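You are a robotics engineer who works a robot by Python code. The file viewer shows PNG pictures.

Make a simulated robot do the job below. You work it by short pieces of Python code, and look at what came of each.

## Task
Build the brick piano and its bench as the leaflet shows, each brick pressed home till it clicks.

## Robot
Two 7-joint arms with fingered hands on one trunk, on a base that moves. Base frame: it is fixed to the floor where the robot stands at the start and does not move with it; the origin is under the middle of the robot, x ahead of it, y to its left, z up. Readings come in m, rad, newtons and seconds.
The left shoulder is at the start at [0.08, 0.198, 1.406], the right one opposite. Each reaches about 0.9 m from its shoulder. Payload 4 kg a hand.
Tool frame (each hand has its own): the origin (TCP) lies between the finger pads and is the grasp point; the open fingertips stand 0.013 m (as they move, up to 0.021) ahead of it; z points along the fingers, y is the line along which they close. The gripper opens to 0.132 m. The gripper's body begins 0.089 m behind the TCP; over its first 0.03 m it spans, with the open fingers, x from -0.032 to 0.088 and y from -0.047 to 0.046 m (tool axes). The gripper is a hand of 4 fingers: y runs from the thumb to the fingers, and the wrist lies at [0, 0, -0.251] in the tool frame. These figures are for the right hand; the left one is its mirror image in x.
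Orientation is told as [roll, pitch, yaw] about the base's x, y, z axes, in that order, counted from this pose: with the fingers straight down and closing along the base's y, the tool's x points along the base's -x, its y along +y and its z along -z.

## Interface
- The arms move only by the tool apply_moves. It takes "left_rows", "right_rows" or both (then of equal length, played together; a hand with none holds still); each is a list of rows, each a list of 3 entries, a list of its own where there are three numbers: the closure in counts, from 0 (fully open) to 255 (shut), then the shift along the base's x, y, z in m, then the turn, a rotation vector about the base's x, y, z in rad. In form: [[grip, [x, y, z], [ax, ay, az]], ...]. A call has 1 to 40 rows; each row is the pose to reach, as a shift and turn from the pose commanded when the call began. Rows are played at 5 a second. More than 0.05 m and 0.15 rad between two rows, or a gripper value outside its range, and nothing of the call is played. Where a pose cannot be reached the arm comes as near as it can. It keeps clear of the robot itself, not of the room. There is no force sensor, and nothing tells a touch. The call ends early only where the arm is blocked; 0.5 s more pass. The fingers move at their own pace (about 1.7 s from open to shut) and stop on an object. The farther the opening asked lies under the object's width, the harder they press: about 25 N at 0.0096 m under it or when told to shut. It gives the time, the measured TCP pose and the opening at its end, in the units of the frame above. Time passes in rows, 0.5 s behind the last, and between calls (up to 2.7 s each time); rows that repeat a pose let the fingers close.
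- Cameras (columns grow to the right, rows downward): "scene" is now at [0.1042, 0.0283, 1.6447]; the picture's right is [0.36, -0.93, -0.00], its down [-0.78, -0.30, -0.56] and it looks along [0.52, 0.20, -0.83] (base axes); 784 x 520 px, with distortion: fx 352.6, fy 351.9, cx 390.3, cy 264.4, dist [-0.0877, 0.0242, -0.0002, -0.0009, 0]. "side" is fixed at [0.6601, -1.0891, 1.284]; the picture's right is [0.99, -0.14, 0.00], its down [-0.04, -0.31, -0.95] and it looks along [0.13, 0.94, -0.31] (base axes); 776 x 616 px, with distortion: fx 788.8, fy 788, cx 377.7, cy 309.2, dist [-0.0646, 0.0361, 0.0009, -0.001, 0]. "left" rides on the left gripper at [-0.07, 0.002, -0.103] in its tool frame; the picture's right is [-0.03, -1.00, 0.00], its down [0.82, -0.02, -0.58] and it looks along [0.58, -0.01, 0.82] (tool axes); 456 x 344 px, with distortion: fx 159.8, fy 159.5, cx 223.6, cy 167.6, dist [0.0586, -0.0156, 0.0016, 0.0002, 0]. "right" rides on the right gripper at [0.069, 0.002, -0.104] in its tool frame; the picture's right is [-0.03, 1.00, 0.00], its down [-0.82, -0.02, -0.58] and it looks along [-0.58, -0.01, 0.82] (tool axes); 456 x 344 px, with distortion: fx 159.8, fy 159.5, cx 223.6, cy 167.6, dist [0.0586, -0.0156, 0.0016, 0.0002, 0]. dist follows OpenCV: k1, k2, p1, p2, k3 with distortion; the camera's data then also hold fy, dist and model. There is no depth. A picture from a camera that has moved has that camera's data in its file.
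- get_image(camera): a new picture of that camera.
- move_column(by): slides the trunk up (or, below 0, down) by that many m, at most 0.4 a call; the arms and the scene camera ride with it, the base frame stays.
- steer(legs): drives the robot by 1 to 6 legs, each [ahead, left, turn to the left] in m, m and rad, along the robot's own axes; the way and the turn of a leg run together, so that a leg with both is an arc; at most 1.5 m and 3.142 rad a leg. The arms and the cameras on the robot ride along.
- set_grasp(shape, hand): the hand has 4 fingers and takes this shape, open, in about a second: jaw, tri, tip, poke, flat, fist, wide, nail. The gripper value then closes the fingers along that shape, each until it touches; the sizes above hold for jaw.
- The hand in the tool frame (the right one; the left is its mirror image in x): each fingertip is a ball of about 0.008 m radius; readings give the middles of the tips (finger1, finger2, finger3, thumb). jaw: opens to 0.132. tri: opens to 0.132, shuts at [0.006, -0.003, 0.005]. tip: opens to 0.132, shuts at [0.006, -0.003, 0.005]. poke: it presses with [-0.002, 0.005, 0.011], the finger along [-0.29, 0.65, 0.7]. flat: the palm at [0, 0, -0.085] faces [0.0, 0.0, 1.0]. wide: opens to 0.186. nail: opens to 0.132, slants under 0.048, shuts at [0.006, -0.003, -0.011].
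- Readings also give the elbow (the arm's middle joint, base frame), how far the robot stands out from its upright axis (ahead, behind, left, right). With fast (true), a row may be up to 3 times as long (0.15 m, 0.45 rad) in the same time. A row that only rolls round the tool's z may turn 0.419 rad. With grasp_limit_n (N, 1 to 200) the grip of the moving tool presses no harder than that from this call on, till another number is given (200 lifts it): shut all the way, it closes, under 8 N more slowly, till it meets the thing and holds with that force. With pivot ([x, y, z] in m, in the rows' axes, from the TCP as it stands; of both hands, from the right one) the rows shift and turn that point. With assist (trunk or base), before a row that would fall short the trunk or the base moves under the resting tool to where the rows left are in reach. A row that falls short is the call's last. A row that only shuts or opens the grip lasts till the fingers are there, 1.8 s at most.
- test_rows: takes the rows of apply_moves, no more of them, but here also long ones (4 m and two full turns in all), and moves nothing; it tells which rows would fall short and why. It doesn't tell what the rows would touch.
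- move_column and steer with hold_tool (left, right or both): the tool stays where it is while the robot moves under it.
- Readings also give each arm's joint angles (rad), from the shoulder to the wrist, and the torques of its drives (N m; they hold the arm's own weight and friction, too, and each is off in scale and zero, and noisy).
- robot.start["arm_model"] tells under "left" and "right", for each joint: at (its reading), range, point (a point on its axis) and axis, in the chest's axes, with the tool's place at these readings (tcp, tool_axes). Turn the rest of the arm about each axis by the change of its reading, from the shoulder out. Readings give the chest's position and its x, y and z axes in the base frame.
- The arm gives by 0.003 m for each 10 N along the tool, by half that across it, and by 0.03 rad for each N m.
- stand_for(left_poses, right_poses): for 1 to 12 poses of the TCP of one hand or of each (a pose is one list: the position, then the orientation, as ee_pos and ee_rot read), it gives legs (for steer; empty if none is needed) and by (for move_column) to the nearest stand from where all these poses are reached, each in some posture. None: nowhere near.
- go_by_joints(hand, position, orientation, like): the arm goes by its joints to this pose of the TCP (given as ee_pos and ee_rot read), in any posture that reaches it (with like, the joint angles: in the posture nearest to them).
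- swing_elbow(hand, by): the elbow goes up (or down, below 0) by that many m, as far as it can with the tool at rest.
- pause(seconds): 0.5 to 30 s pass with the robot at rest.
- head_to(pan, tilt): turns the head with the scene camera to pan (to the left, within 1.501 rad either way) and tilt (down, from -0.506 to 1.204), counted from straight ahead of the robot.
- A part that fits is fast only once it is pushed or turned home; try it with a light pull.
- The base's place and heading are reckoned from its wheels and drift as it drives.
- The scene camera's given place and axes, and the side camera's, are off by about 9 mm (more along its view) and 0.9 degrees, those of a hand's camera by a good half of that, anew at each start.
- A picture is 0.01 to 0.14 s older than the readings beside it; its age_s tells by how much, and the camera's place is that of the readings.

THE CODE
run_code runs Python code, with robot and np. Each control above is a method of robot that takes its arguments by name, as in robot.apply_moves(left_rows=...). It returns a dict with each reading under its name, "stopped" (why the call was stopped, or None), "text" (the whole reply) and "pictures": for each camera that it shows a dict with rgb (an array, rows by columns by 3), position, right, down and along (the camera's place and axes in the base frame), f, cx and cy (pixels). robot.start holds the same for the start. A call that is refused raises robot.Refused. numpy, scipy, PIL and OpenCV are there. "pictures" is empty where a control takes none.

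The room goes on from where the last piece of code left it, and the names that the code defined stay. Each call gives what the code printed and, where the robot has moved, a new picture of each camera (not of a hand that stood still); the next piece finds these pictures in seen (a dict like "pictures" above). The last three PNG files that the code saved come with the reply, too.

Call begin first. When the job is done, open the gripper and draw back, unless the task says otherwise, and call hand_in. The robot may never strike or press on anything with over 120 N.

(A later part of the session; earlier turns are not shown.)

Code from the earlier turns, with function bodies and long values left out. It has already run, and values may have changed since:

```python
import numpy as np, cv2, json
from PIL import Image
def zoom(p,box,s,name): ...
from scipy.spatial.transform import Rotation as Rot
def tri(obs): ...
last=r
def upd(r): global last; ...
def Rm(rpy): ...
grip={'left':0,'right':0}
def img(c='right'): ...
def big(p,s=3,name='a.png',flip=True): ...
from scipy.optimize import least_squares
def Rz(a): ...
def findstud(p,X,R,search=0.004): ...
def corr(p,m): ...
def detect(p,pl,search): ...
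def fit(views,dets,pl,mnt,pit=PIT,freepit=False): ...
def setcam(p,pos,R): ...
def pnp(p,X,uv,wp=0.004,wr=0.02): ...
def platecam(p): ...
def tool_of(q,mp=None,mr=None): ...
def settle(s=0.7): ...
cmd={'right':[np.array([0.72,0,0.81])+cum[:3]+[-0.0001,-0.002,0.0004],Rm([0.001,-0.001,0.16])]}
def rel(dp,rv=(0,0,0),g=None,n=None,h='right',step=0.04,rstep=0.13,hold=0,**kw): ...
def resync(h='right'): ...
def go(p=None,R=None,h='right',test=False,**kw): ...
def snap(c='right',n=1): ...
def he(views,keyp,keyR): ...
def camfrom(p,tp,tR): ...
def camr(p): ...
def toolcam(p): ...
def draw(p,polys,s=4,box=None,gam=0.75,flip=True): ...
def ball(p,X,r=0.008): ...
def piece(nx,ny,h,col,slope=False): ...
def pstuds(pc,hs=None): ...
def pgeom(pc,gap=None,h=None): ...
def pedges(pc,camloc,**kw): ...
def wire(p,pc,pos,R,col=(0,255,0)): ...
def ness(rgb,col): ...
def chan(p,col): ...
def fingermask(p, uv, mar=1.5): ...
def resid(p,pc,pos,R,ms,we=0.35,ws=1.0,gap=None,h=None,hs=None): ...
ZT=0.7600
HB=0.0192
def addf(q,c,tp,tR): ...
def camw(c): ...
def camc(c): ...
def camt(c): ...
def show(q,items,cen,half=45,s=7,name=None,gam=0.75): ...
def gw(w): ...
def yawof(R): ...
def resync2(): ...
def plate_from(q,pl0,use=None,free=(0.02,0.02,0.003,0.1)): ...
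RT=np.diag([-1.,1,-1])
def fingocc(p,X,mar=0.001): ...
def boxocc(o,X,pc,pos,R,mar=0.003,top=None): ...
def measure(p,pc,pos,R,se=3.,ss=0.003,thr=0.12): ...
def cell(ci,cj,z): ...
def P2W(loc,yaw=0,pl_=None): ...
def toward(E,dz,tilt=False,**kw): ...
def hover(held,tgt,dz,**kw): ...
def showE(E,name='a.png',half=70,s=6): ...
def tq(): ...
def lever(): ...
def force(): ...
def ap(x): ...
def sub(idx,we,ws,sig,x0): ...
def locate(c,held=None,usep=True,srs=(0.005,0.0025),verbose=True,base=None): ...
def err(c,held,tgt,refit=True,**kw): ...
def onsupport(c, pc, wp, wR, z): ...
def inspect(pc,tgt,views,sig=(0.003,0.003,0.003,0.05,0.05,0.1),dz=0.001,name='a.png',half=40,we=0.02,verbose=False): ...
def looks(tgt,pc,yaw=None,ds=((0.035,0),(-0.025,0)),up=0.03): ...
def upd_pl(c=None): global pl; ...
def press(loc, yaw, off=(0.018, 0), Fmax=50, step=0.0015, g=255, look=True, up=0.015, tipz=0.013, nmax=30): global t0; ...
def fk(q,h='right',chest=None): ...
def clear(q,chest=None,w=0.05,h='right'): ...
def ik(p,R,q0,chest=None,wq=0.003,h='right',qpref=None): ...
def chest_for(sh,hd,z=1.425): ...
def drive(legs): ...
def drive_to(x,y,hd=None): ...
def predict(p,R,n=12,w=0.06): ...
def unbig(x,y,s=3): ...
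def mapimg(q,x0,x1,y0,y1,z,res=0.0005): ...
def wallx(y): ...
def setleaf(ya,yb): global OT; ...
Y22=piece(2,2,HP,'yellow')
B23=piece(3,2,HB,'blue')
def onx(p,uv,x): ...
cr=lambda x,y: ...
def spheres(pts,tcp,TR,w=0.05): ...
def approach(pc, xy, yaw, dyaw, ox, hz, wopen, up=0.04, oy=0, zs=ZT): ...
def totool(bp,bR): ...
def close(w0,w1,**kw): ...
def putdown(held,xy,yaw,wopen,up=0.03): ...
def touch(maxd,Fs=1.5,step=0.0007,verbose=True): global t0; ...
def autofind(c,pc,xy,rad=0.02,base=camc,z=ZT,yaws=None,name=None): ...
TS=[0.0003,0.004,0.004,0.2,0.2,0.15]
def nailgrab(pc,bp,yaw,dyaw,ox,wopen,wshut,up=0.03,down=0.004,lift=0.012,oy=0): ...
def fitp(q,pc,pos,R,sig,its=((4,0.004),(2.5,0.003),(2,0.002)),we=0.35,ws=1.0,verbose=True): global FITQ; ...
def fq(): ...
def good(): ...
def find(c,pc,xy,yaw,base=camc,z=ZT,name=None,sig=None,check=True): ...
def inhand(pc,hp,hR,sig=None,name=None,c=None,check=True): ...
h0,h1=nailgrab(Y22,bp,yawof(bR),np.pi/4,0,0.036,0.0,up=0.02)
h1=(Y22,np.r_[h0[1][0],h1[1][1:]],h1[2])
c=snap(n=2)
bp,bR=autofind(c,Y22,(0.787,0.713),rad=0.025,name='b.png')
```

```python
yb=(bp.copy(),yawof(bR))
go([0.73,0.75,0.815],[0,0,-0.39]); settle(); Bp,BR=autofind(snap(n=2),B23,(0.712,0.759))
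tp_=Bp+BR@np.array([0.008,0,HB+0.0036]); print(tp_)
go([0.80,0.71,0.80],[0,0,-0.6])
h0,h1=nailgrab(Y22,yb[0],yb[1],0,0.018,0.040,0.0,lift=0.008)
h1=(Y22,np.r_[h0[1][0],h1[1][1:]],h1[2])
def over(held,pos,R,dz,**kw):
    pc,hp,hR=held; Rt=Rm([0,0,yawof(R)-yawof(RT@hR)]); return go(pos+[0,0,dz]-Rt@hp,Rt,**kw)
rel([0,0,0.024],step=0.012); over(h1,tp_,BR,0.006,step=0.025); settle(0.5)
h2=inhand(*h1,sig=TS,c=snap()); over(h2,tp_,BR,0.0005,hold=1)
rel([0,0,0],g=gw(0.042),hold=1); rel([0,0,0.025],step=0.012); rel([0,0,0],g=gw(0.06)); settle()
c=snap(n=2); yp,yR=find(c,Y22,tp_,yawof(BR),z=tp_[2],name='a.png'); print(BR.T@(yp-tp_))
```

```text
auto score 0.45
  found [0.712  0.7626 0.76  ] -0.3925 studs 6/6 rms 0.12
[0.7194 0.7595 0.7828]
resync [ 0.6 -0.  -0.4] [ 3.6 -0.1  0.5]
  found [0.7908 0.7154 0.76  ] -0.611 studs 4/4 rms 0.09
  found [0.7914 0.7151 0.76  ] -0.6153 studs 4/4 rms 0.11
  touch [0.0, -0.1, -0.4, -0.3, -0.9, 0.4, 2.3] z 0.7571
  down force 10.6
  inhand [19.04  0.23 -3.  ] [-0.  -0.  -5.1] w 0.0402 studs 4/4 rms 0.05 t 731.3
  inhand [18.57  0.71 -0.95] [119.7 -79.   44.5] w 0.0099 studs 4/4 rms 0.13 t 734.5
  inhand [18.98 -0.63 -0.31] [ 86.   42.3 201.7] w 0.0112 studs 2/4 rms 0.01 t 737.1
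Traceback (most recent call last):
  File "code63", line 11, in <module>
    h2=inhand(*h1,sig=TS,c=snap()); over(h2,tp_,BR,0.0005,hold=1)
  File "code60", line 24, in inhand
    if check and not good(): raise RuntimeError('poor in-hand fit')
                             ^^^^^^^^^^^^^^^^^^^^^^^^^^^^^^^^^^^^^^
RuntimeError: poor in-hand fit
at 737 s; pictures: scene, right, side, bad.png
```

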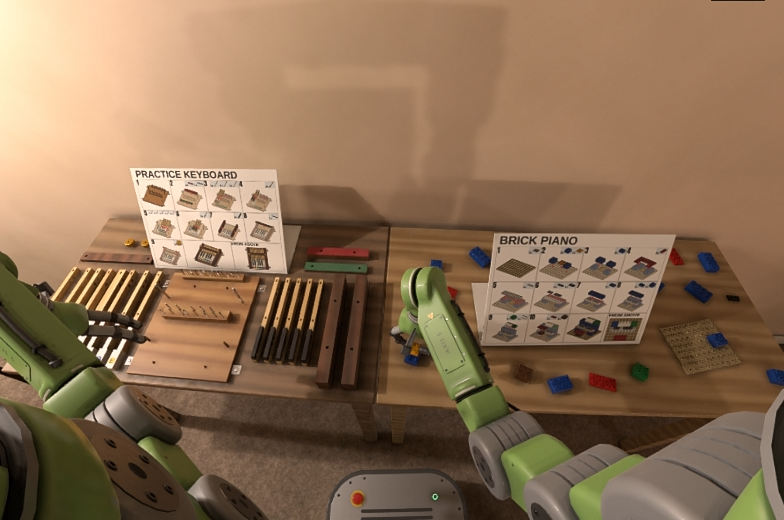

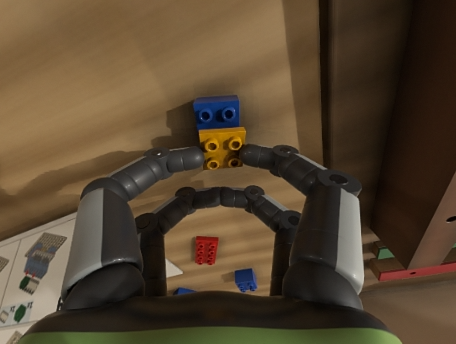

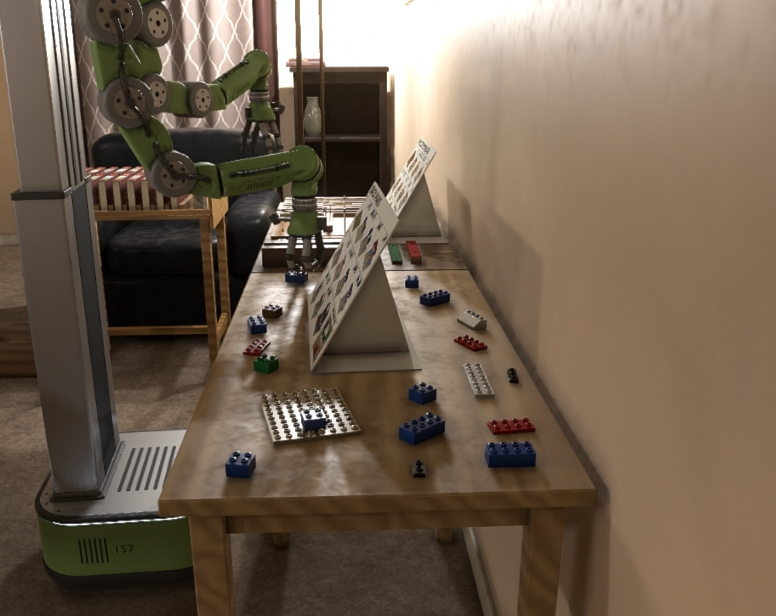

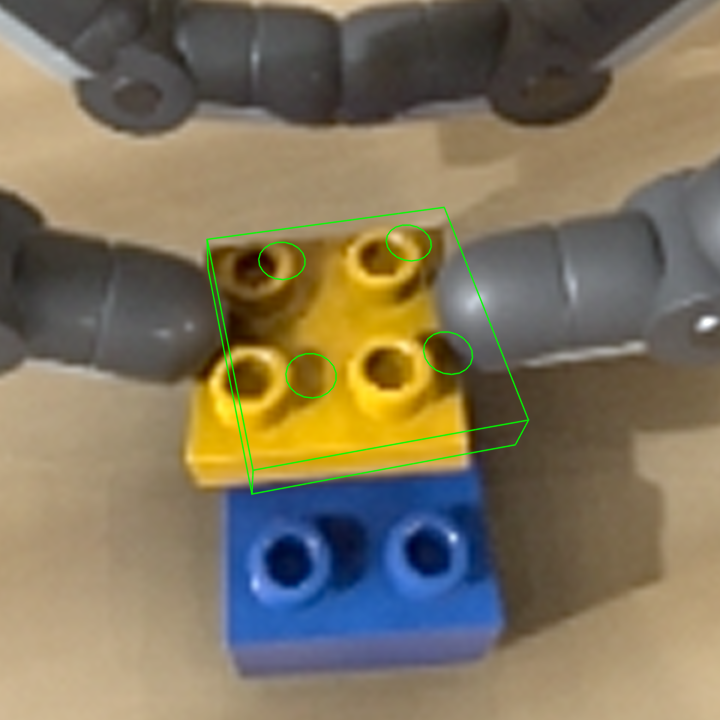

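```python
rel(cmd['right'][1]@np.array([0,-0.003,0.0045]),hold=1)
rel([0,0,0],g=gw(0.044),hold=1); rel([0,0,0.02],step=0.012); rel([0,0,0],g=gw(0.06)); settle()
c=snap(n=2); yp,yR=autofind(c,Y22,tp_,rad=0.008,z=tp_[2]+0.0005,name='a.png',yaws=np.arange(-0.9,0.1,0.025)); print(BR.T@(yp-tp_))
```

```text
auto score 0.44
  found [0.7209 0.7605 0.7833] -0.4055 studs 4/4 rms 0.52
Traceback (most recent call last):
  File "code64", line 4, in <module>
    c=snap(n=2); yp,yR=autofind(c,Y22,tp_,rad=0.008,z=tp_[2]+0.0005,name='a.png',yaws=np.arange(-0.9,0.1,0.025)); print(BR.T@(yp-tp_))
                       ~~~~~~~~^^^^^^^^^^^^^^^^^^^^^^^^^^^^^^^^^^^^^^^^^^^^^^^^^^^^^^^^^^^^^^^^^^^^^^^^^^^^^^^^^
  File "code47", line 16, in autofind
    print('  auto score',round(float(best[0]/len(S)),2)); return find(c,pc,best[1:3],best[3],base,z,name)
                                                                 ~~~~^^^^^^^^^^^^^^^^^^^^^^^^^^^^^^^^^^^^
  File "code60", line 18, in find
    if check and not good(): raise RuntimeError('poor fit')
                             ^^^^^^^^^^^^^^^^^^^^^^^^^^^^^^
RuntimeError: poor fit
at 742 s; pictures: scene, right, side, a.png
```

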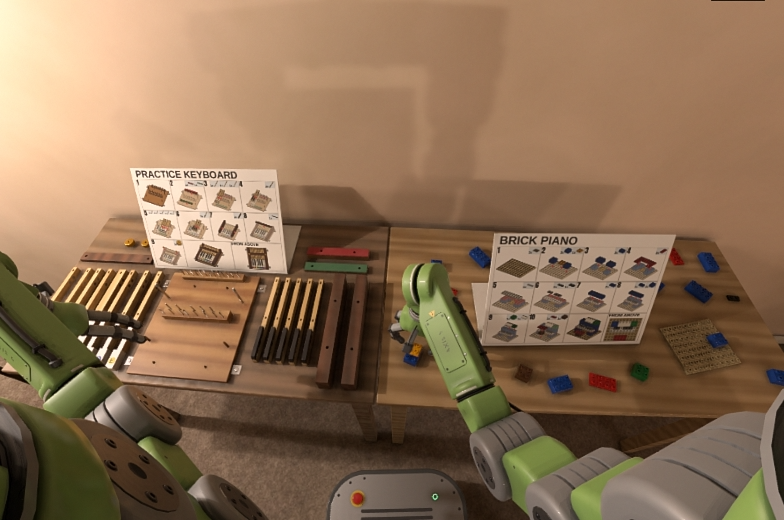

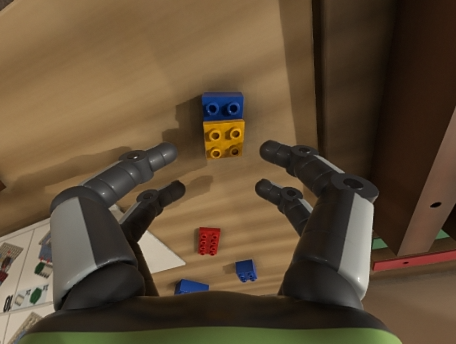

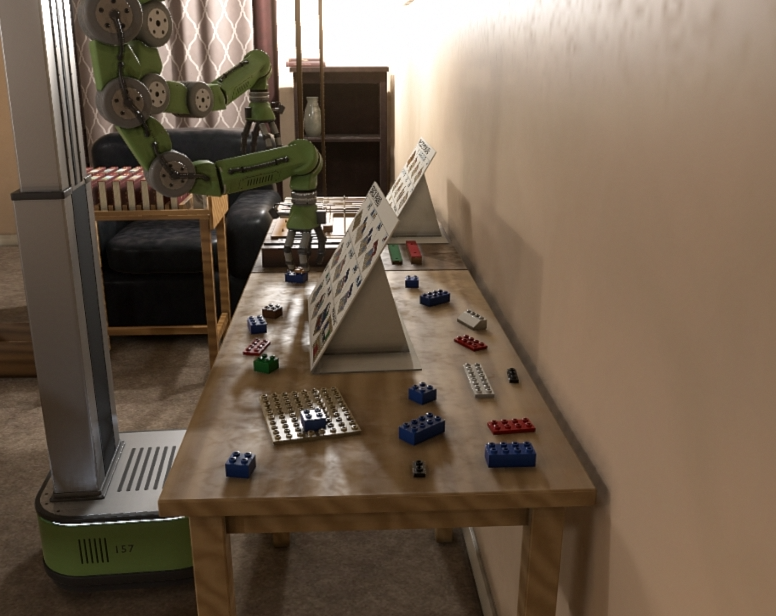

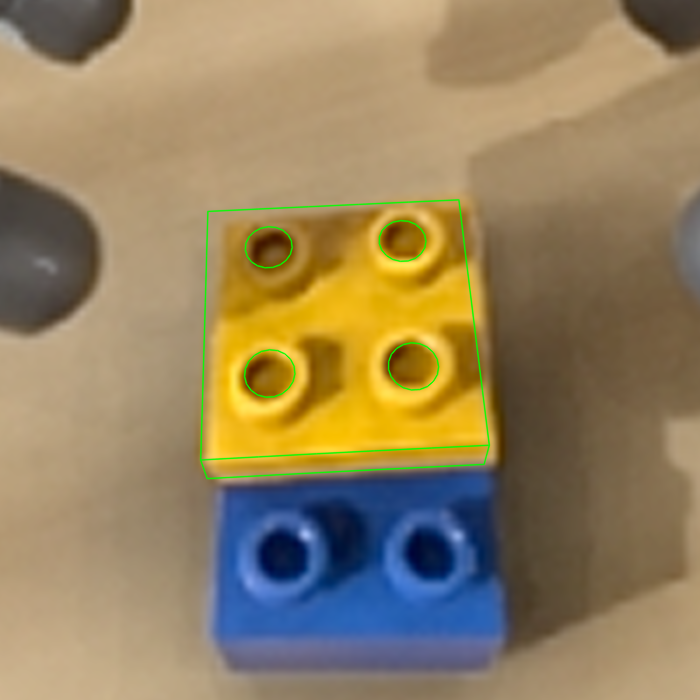

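```python
def multifit(qs,pc,pos,R,sig=(0.005,0.005,0.004,0.2,0.2,0.2),we=0.02,name=None):
    x=np.zeros(6); sig=np.array(sig); pos=np.array(pos); ap=lambda x:(pos+R@x[:3],R@Rot.from_rotvec(x[3:]).as_matrix())
    for se,ss in ((3,0.004),(2,0.003),(2,0.002)):
        ms=[measure(q,pc,*ap(x),se,ss) for q in qs]
        s=least_squares(lambda x:np.concatenate([resid(q,pc,*ap(x),m,we) for q,m in zip(qs,ms)]+[0.15*x/sig]),x,loss='soft_l1',f_scale=0.15,x_scale=0.001); x=s.x
    print('  multifit d',np.round(x*1000,1),[len(m[1]) for m in ms],round(float(np.sqrt(np.mean(s.fun**2))),3))
    if name: Image.fromarray(np.hstack([show(q,[(pc,)+ap(x)],pos,40,7) for q in qs])).save(name)
    return ap(x)
rel(cmd['right'][1]@np.array([0.045,0,0])); settle(); c2=snap(n=2)
yp,yR=multifit([camc(c),camc(c2)],Y22,tp_,BR,name='a.png')
```

```text
multifit d [  -0.2   -0.     2.4 -190.5   36.1  -62.9] [4, 4] 0.052
at 743 s; pictures: scene, right, side, a.png
```

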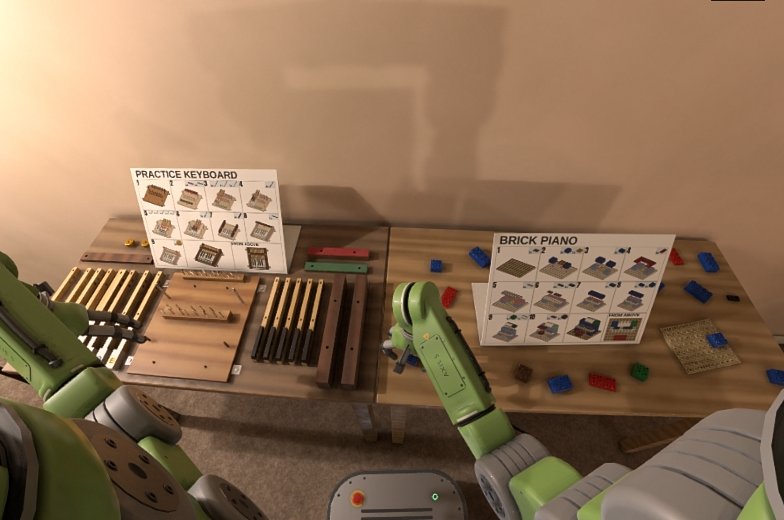

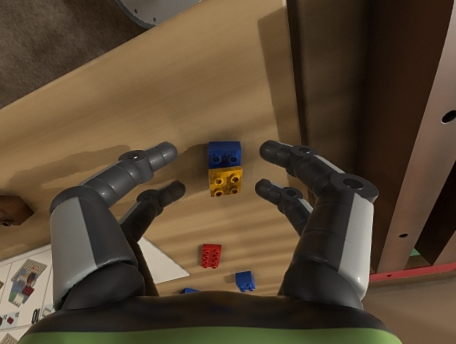

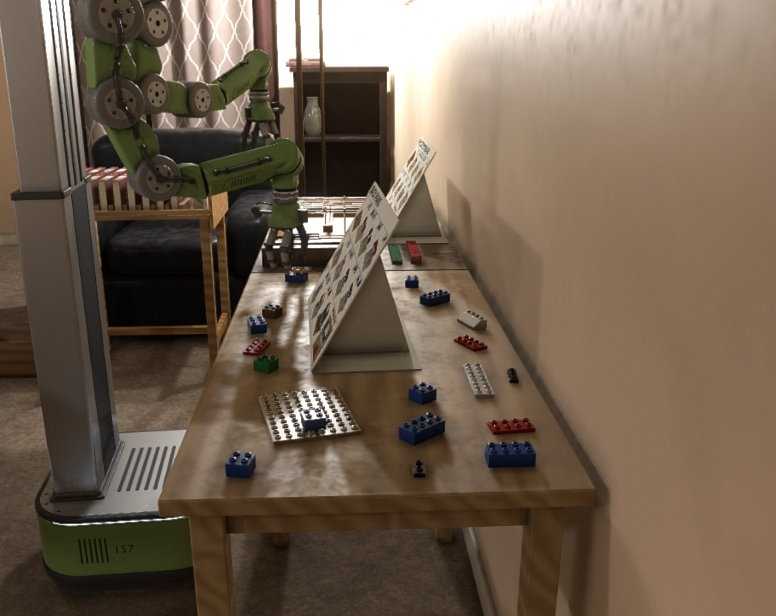

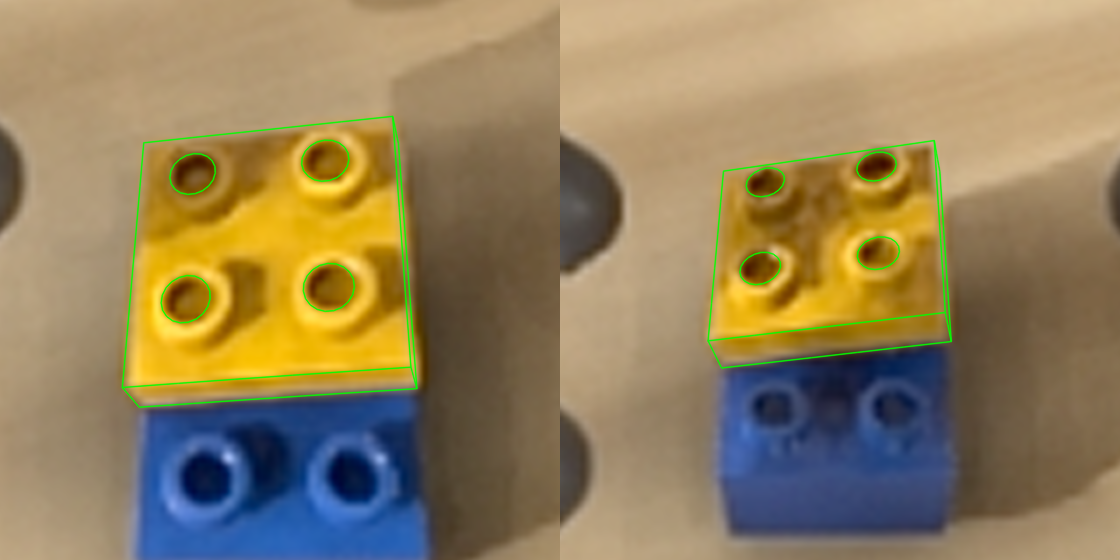

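```python
Rt=yR@RT; o=np.array([0.018,0,-0.0058]); p=yp-Rt@o
go(p+[0,0,0.025],Rt,g=gw(0.044),hold=2); go(p+[0,0,0.0],step=0.008); settle()
FS=[0.003,0.003,0.001,0.05,0.05,0.1]
h0=inhand(Y22,o,RT,sig=FS,name='a.png')
d=h0[1]-o; d[2]=0; rel(cmd['right'][1]@d,hold=1)
rel([0,0,0],g=gw(0.034),hold=1); rel([0,0,0],g=gw(0.016),hold=2); settle(0.5)
h1=inhand(Y22,o,RT,sig=[0.0003,0.003,0.003,0.1,0.1,0.1])
rel([0,0,0.008],step=0.004); settle(); h2=inhand(*h1,sig=TS,name='b.png')
```

```text
inhand [17.22  0.05 -4.09] [12.8  6.1  9.9] w 0.042 studs 4/4 rms 0.03 t 746.4
  inhand [18.08  0.37 -2.57] [261.1  -0.5 -29.1] w 0.0182 studs 4/4 rms 0.06 t 750.5
  inhand [17.85  0.46 -2.41] [215.  -41.6   2. ] w 0.0181 studs 4/4 rms 0.07 t 752.4
at 752 s; pictures: scene, right, side, a.png, b.png
```

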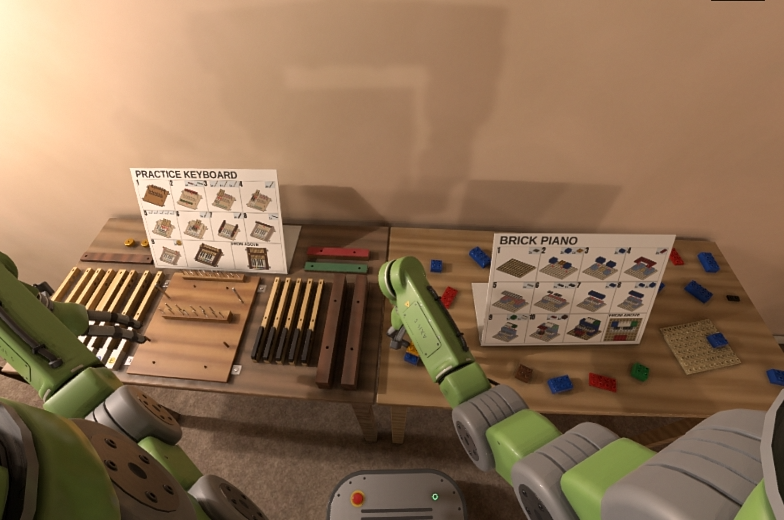

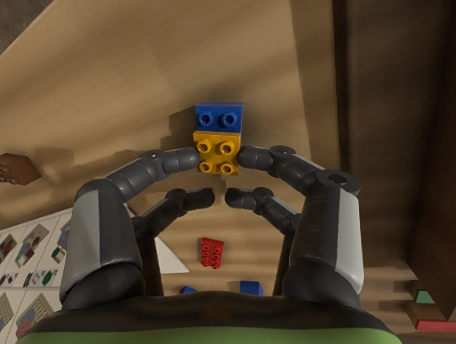

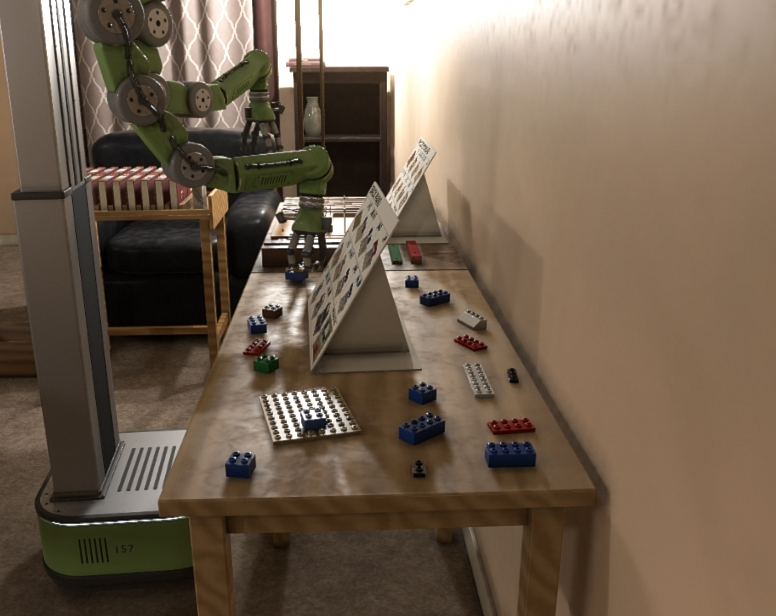

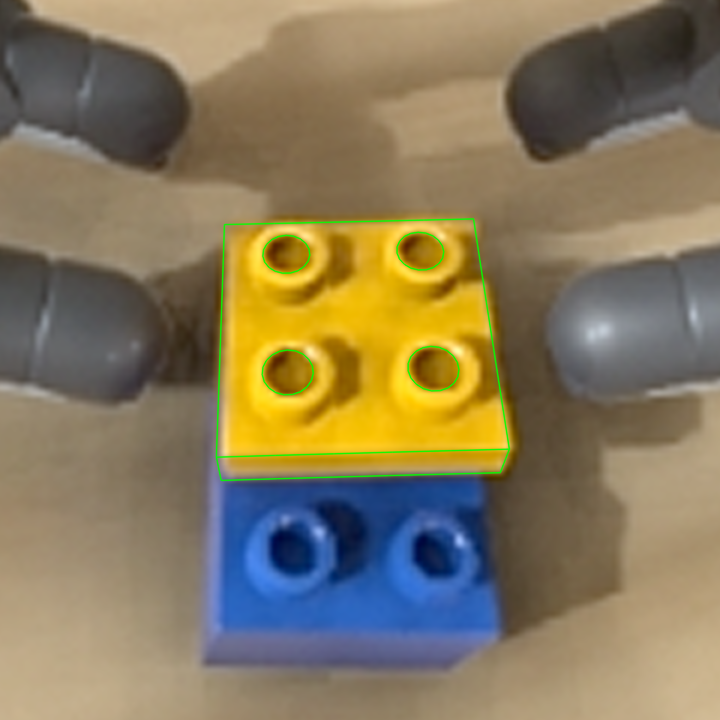

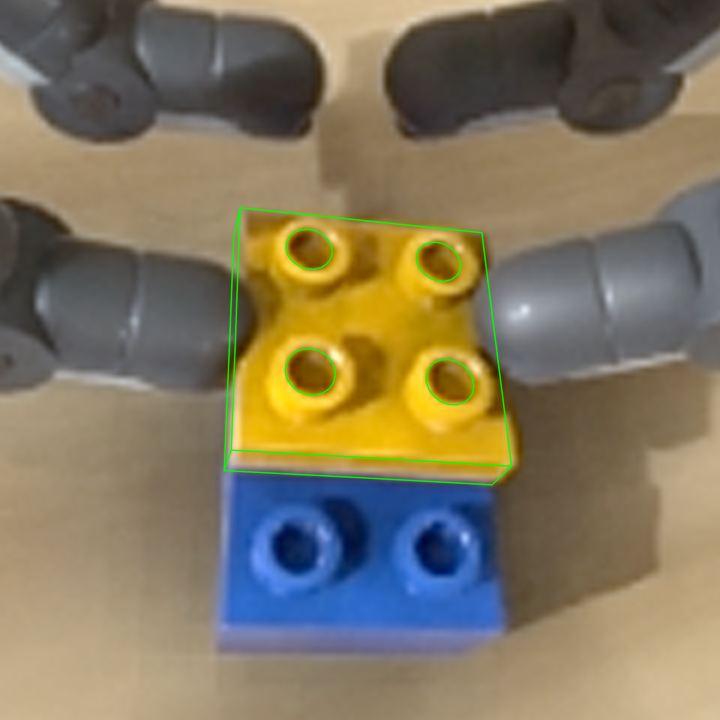

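```python
def relB(c,h):
    q=camt(c); pc,hp,hR=h; out=[]
    for dz in (0.0,0.002,0.0036):
        pos=hp+hR@np.array([-0.008,0,-HB-dz]); S=pstuds(B23)[:2]
        us=[findstud(chan(q,'blue'),pos+hR@s,hR,0.004) for s in S]
        if all(us): out.append((dz*1000,np.round([hR.T@(u[2]-(pos+hR@s))*1000 for u,s in zip(us,S)],2)[:,:2].tolist()))
    print(out)
for k in range(3):
    c=snap(n=2); h2=inhand(*h2,sig=TS,c=c,check=False); relB(c,h2); settle(3)
zoom(img('side'),(260,235,340,295),12,'a.png'); show(camt(c),[],h2[1],60,6,'b.png');
```

```text
inhand [17.68  0.41 -2.18] [211.6 -45.2   0.7] w 0.0181 studs 4/4 rms 0.06 t 752.4
[(0.0, [[-1.22, 0.98], [-1.52, 0.68]]), (2.0, [[-0.67, 0.31], [-0.97, 0.32]]), (3.6, [[-0.22, -0.21], [-0.53, 0.04]])]
  inhand [17.73  0.28 -1.17] [221.6  11.9 -49. ] w 0.0182 studs 4/4 rms 0.11 t 755.4
[(0.0, [[-1.94, 0.77], [-2.14, 0.76]]), (2.0, [[-1.24, 0.12], [-1.45, 0.44]]), (3.6, [[-0.68, -0.39], [-0.89, 0.17]])]
  inhand [17.85  0.19 -0.86] [184.8  19.6 -54. ] w 0.0183 studs 4/4 rms 0.07 t 758.4
[(0.0, [[-1.9, 0.73], [-2.15, 0.58]]), (2.0, [[-1.2, 0.17], [-1.45, 0.33]]), (3.6, [[-0.64, -0.28], [-0.9, 0.13]])]
at 761 s; pictures: scene, side, a.png, b.png
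```

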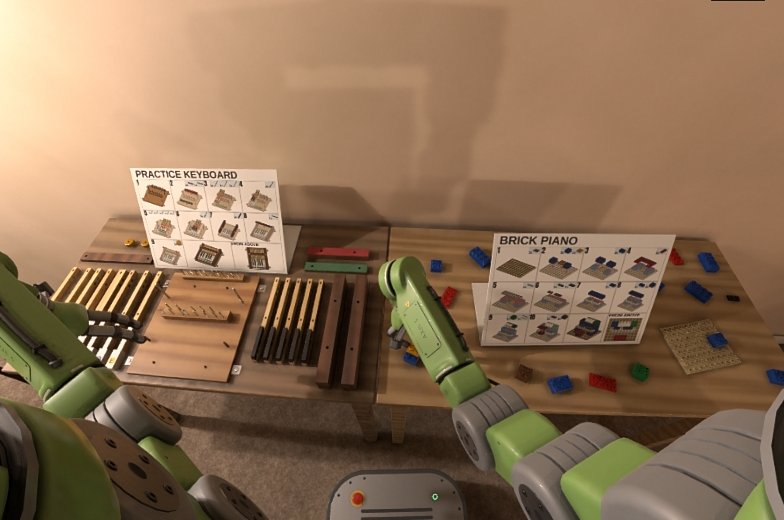

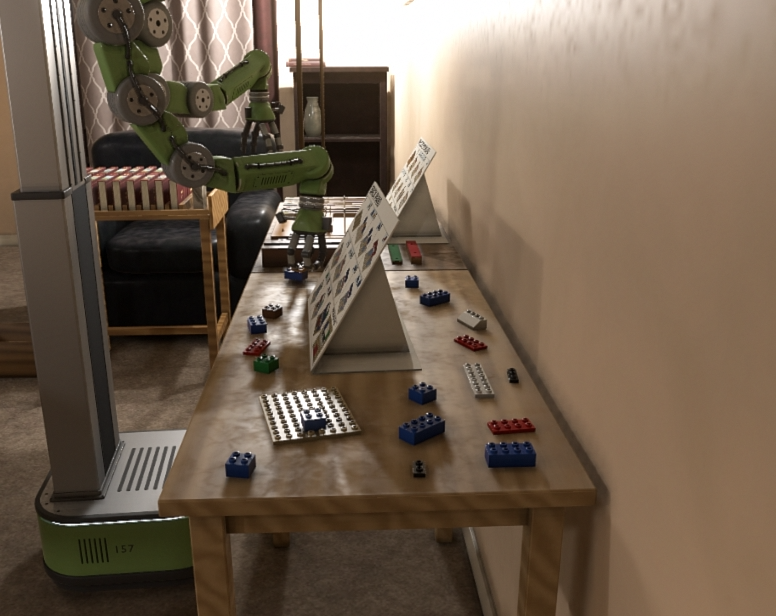

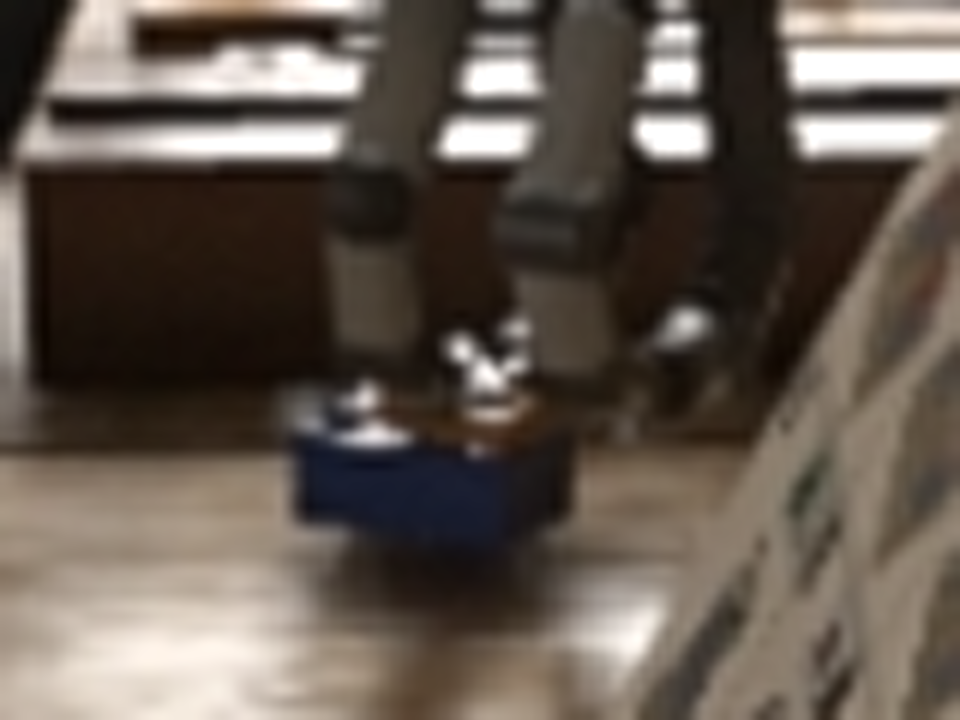

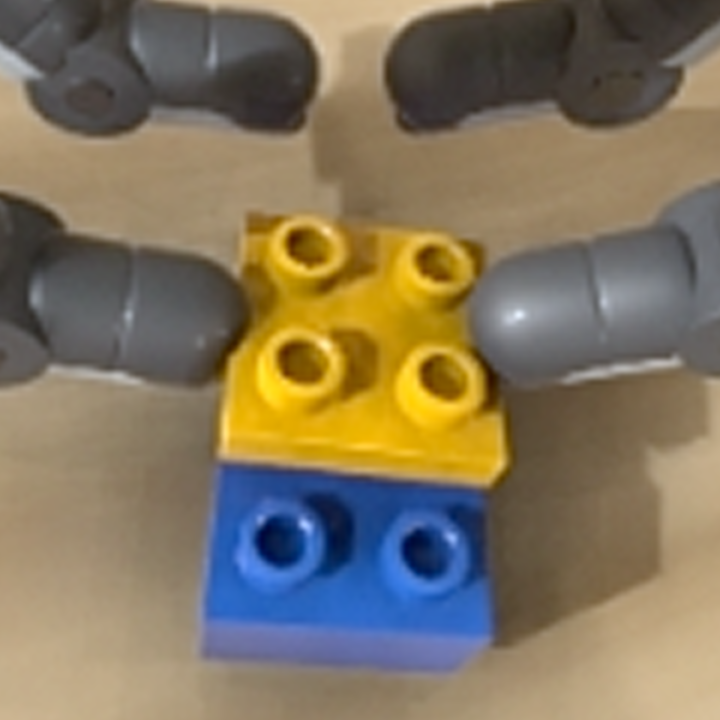

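```python
settle(0.5); touch(0.01,1.2,step=0.001); rel([0,0,0],g=gw(0.044),hold=2); rel([0,0,0.025],step=0.012); go(None,[0,0,-0.39],g=gw(0.06)); settle()
c=snap(n=2); rel(cmd['right'][1]@np.array([0.05,0,0])); settle(); c2=snap(n=2)
yp,yR=multifit([camc(c),camc(c2)],Y22,tp_,BR,name='a.png')
us=[tri([(q,findstud(chan(q,'blue'),Bp+BR@s,BR,0.005)[0]) for q in (camc(c),camc(c2))])[0] for s in pstuds(B23)[:2]]
print([np.round(BR.T@(u-Bp-BR@s)*1000,1) for u,s in zip(us,pstuds(B23)[:2])])
```

```text
touch [-0.1, 0.1, -0.1, 0.0, -0.0, 1.2] z 0.7809
  multifit d [  1.1  -2.7  -0.9  55.7  11.9 -67. ] [4, 4] 0.135
[array([-0.3, -1.6, -0.1]), array([ 0.7, -1.3, -0.6])]
at 775 s; pictures: scene, right, side, a.png
```

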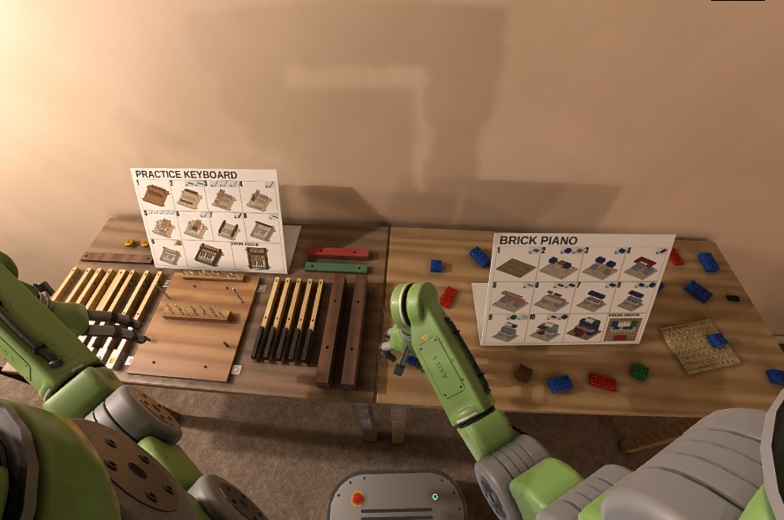

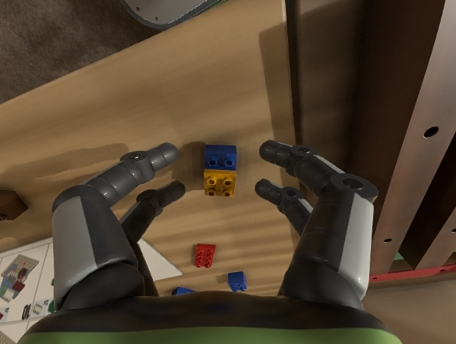

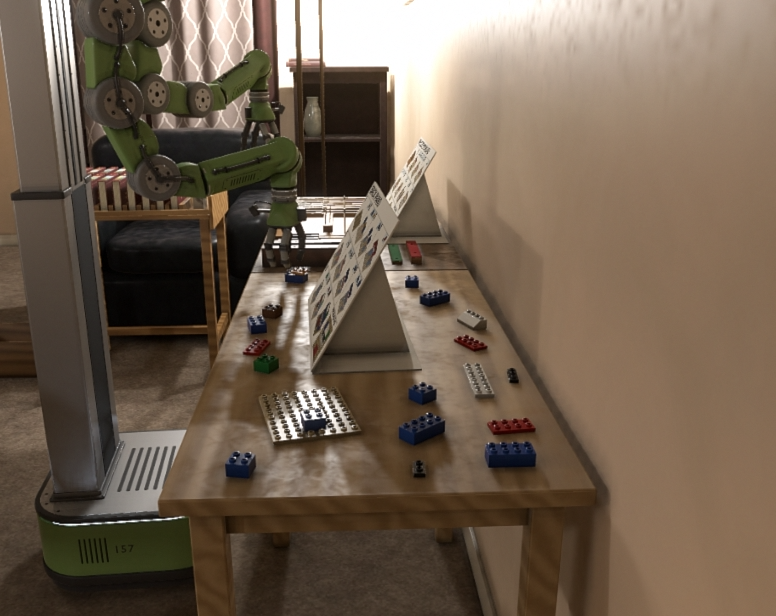

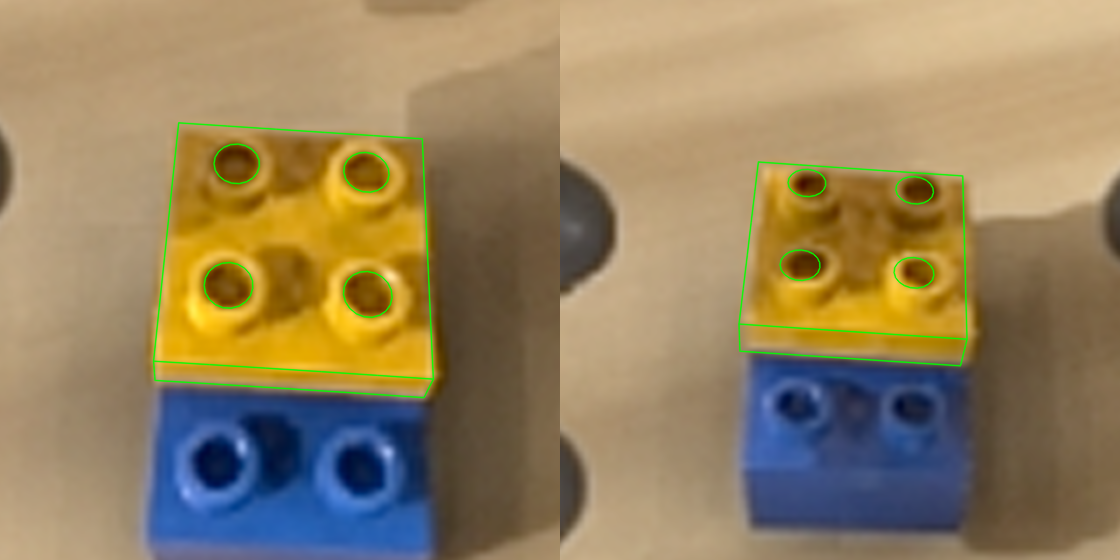

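```python
rel([0,0,0.02]); upd(robot.set_grasp(shape='jaw',hand='right')); grip['right']=0
yaw=yawof(yR); Rt=Rm([0,0,yaw]); o=np.array([0.018,0,0.0050+0.0003]); p=yp-Rt@o
go(p+[0,0,0.03],Rt,g=gw(0.044),hold=5); go(p,step=0.008); settle()
h0=inhand(Y22,o,Rt.T@yR,sig=[0.003,0.003,0.002,0.03,0.03,0.1],name='a.png')
d=h0[1]-o; d[2]*=0.5; rel(cmd['right'][1]@d,hold=1)
rel([0,0,0],g=gw(0.034),hold=1); rel([0,0,0],g=gw(0.012),hold=2); settle(0.5)
h1=inhand(Y22,o,h0[2],sig=[0.0003,0.003,0.003,0.1,0.1,0.1],check=False); relB(snap(),h1)
rel([0,0,0.004],step=0.004); settle(2); h2=inhand(*h1,sig=TS,name='b.png',check=False); relB(snap(),h2)
```

```text
inhand [19.14  0.64  4.07] [73.1 29.5  4.6] w 0.0444 studs 4/4 rms 0.10 t 779.9
  inhand [17.92 -1.2   3.55] [124.3  94.2   8.4] w 0.0212 studs 1/4 rms 0.01 t 783.4
[(2.0, [[1.24, 1.99], [-0.91, 1.11]]), (3.6, [[1.97, 1.59], [-0.22, 0.99]])]
  inhand [17.95 -1.02  4.09] [325.8  -0.8 -78.1] w 0.0182 studs 2/4 rms 0.01 t 786.0
[(0.0, [[2.54, -0.44], [-1.65, -0.82]])]
at 786 s; pictures: scene, right, side, a.png, bad.png, b.png
```

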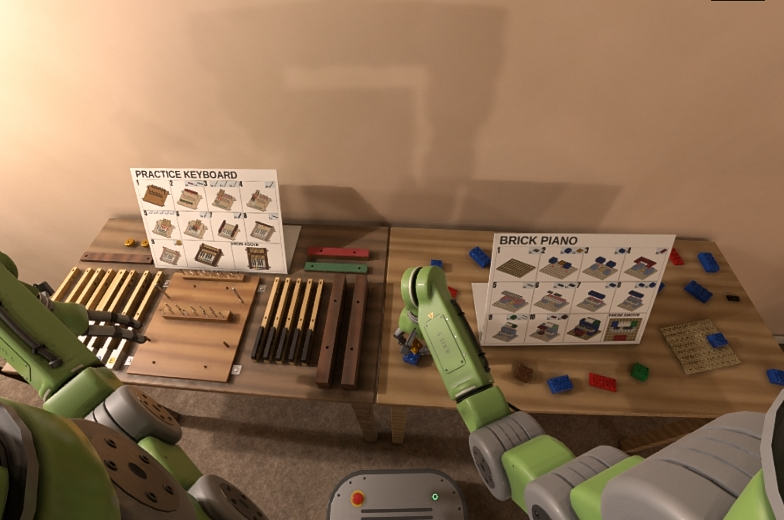

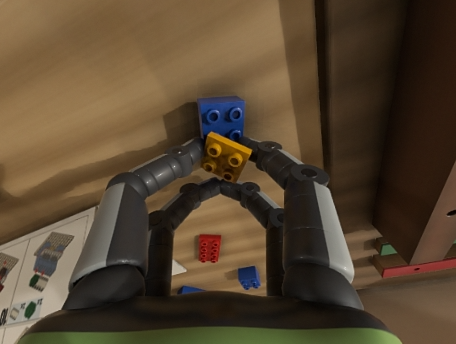

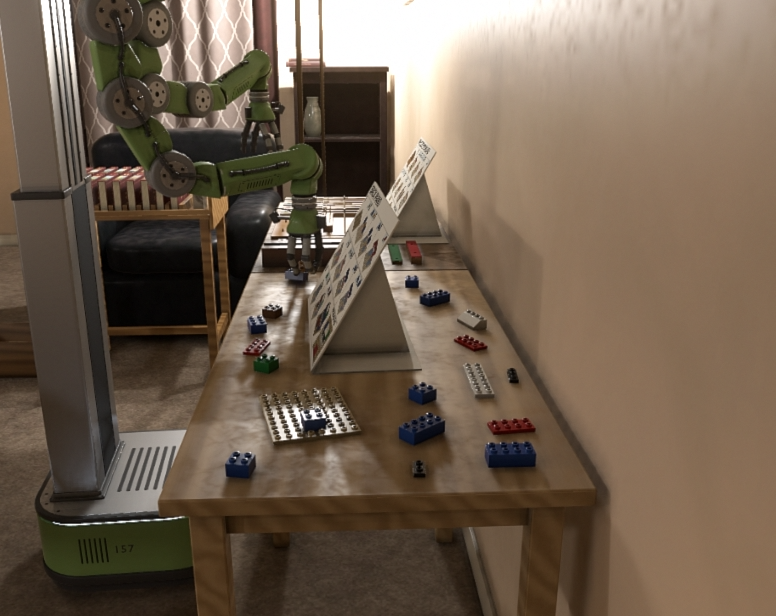

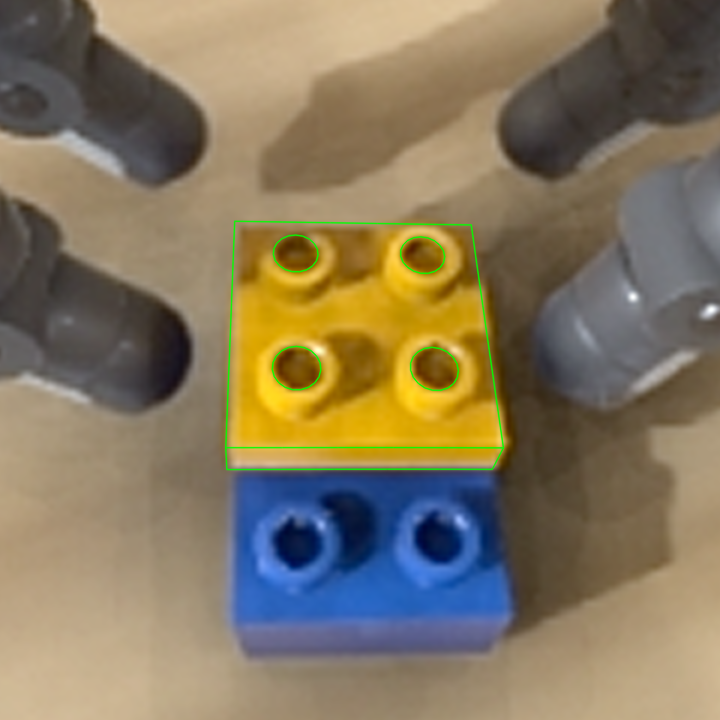

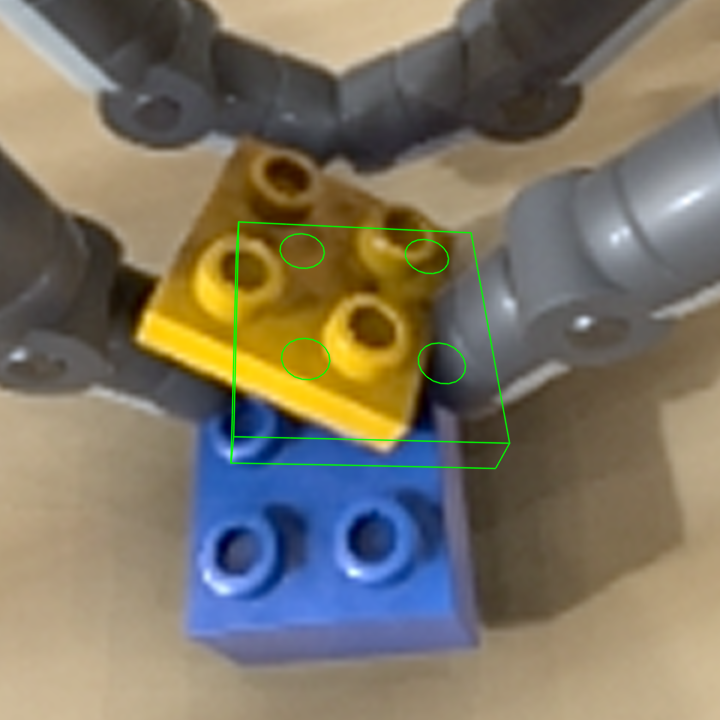

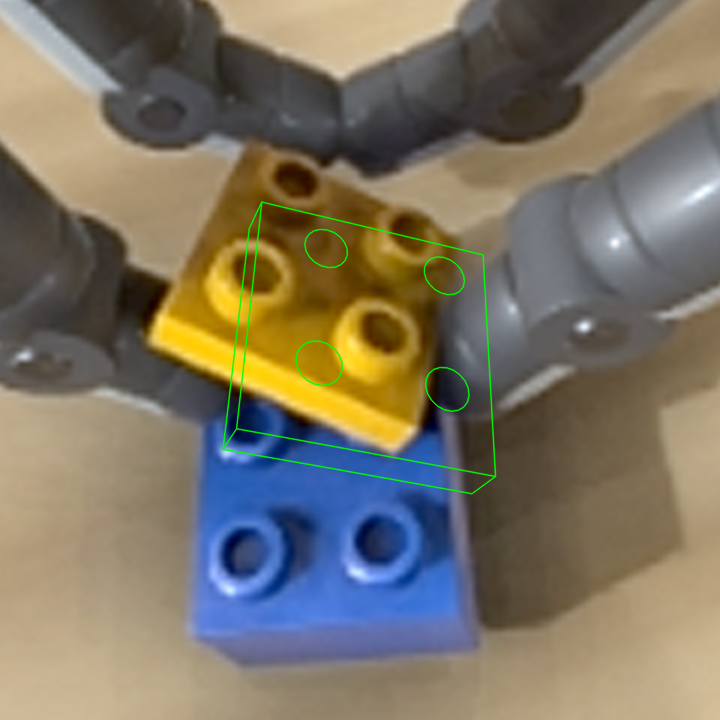

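```python
rel([0,0,-0.004],step=0.002); outs=[]
for w in (0.028,0.033,0.038,0.043,0.05,0.058):
    rel([0,0,0],g=gw(w),hold=1); c=snap(); outs.append(show(camt(c),[],np.array([0.018,0,0.003]),50,5))
Image.fromarray(np.vstack([np.hstack(outs[:3]),np.hstack(outs[3:])])).save('a.png')
```

```text
at 793 s; pictures: scene, right, side, a.png
```

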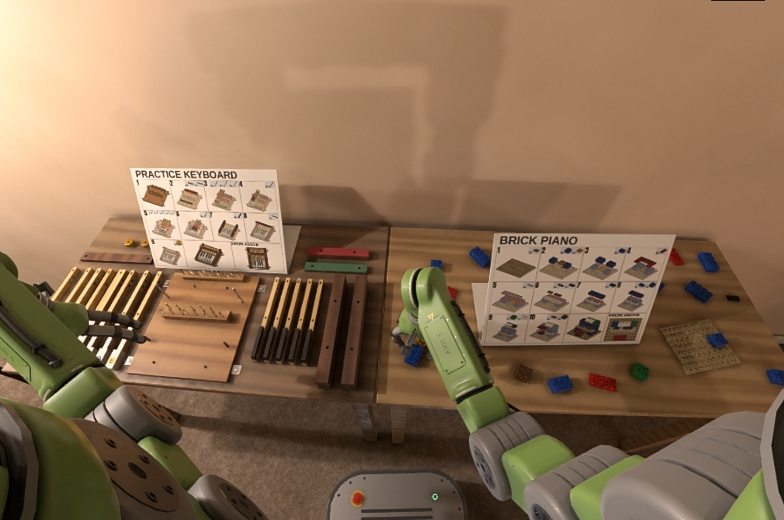

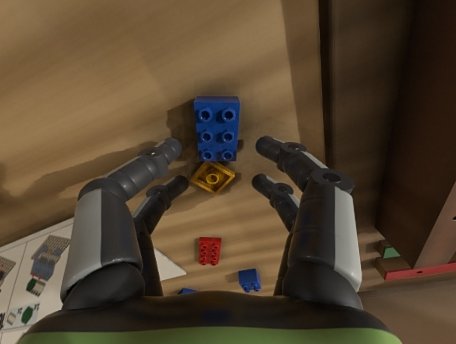

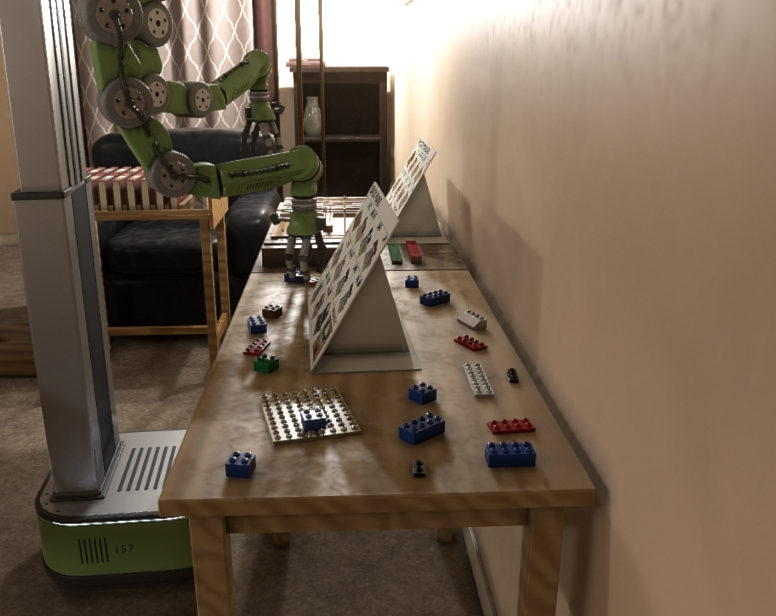

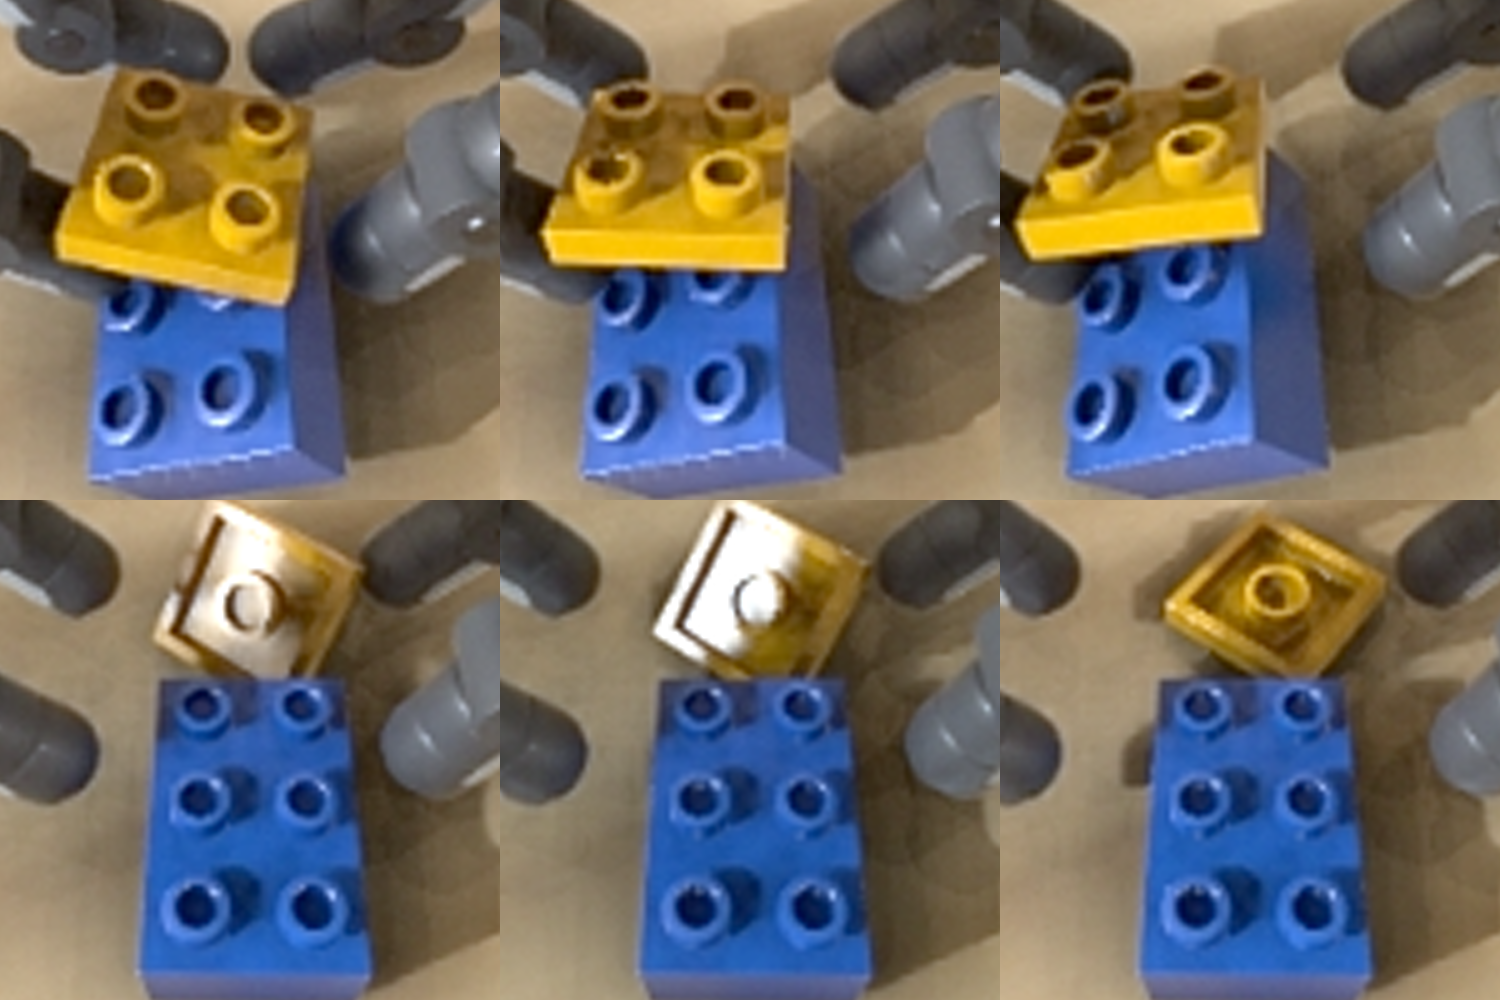

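```python
rel([0,0,0.035],step=0.012); rel([0.04,-0.015,0]); settle(); c=snap(n=3); q=camc(c)
Image.fromarray(mapimg(q,0.66,0.82,0.66,0.82,0.7706,0.0002)).save('a.png')
Bp,BR=autofind(c,B23,(0.712,0.759))
```

```text
auto score 0.45
  found [0.7096 0.7605 0.76  ] -0.4916 studs 6/6 rms 0.06
at 796 s; pictures: scene, right, side, a.png
```

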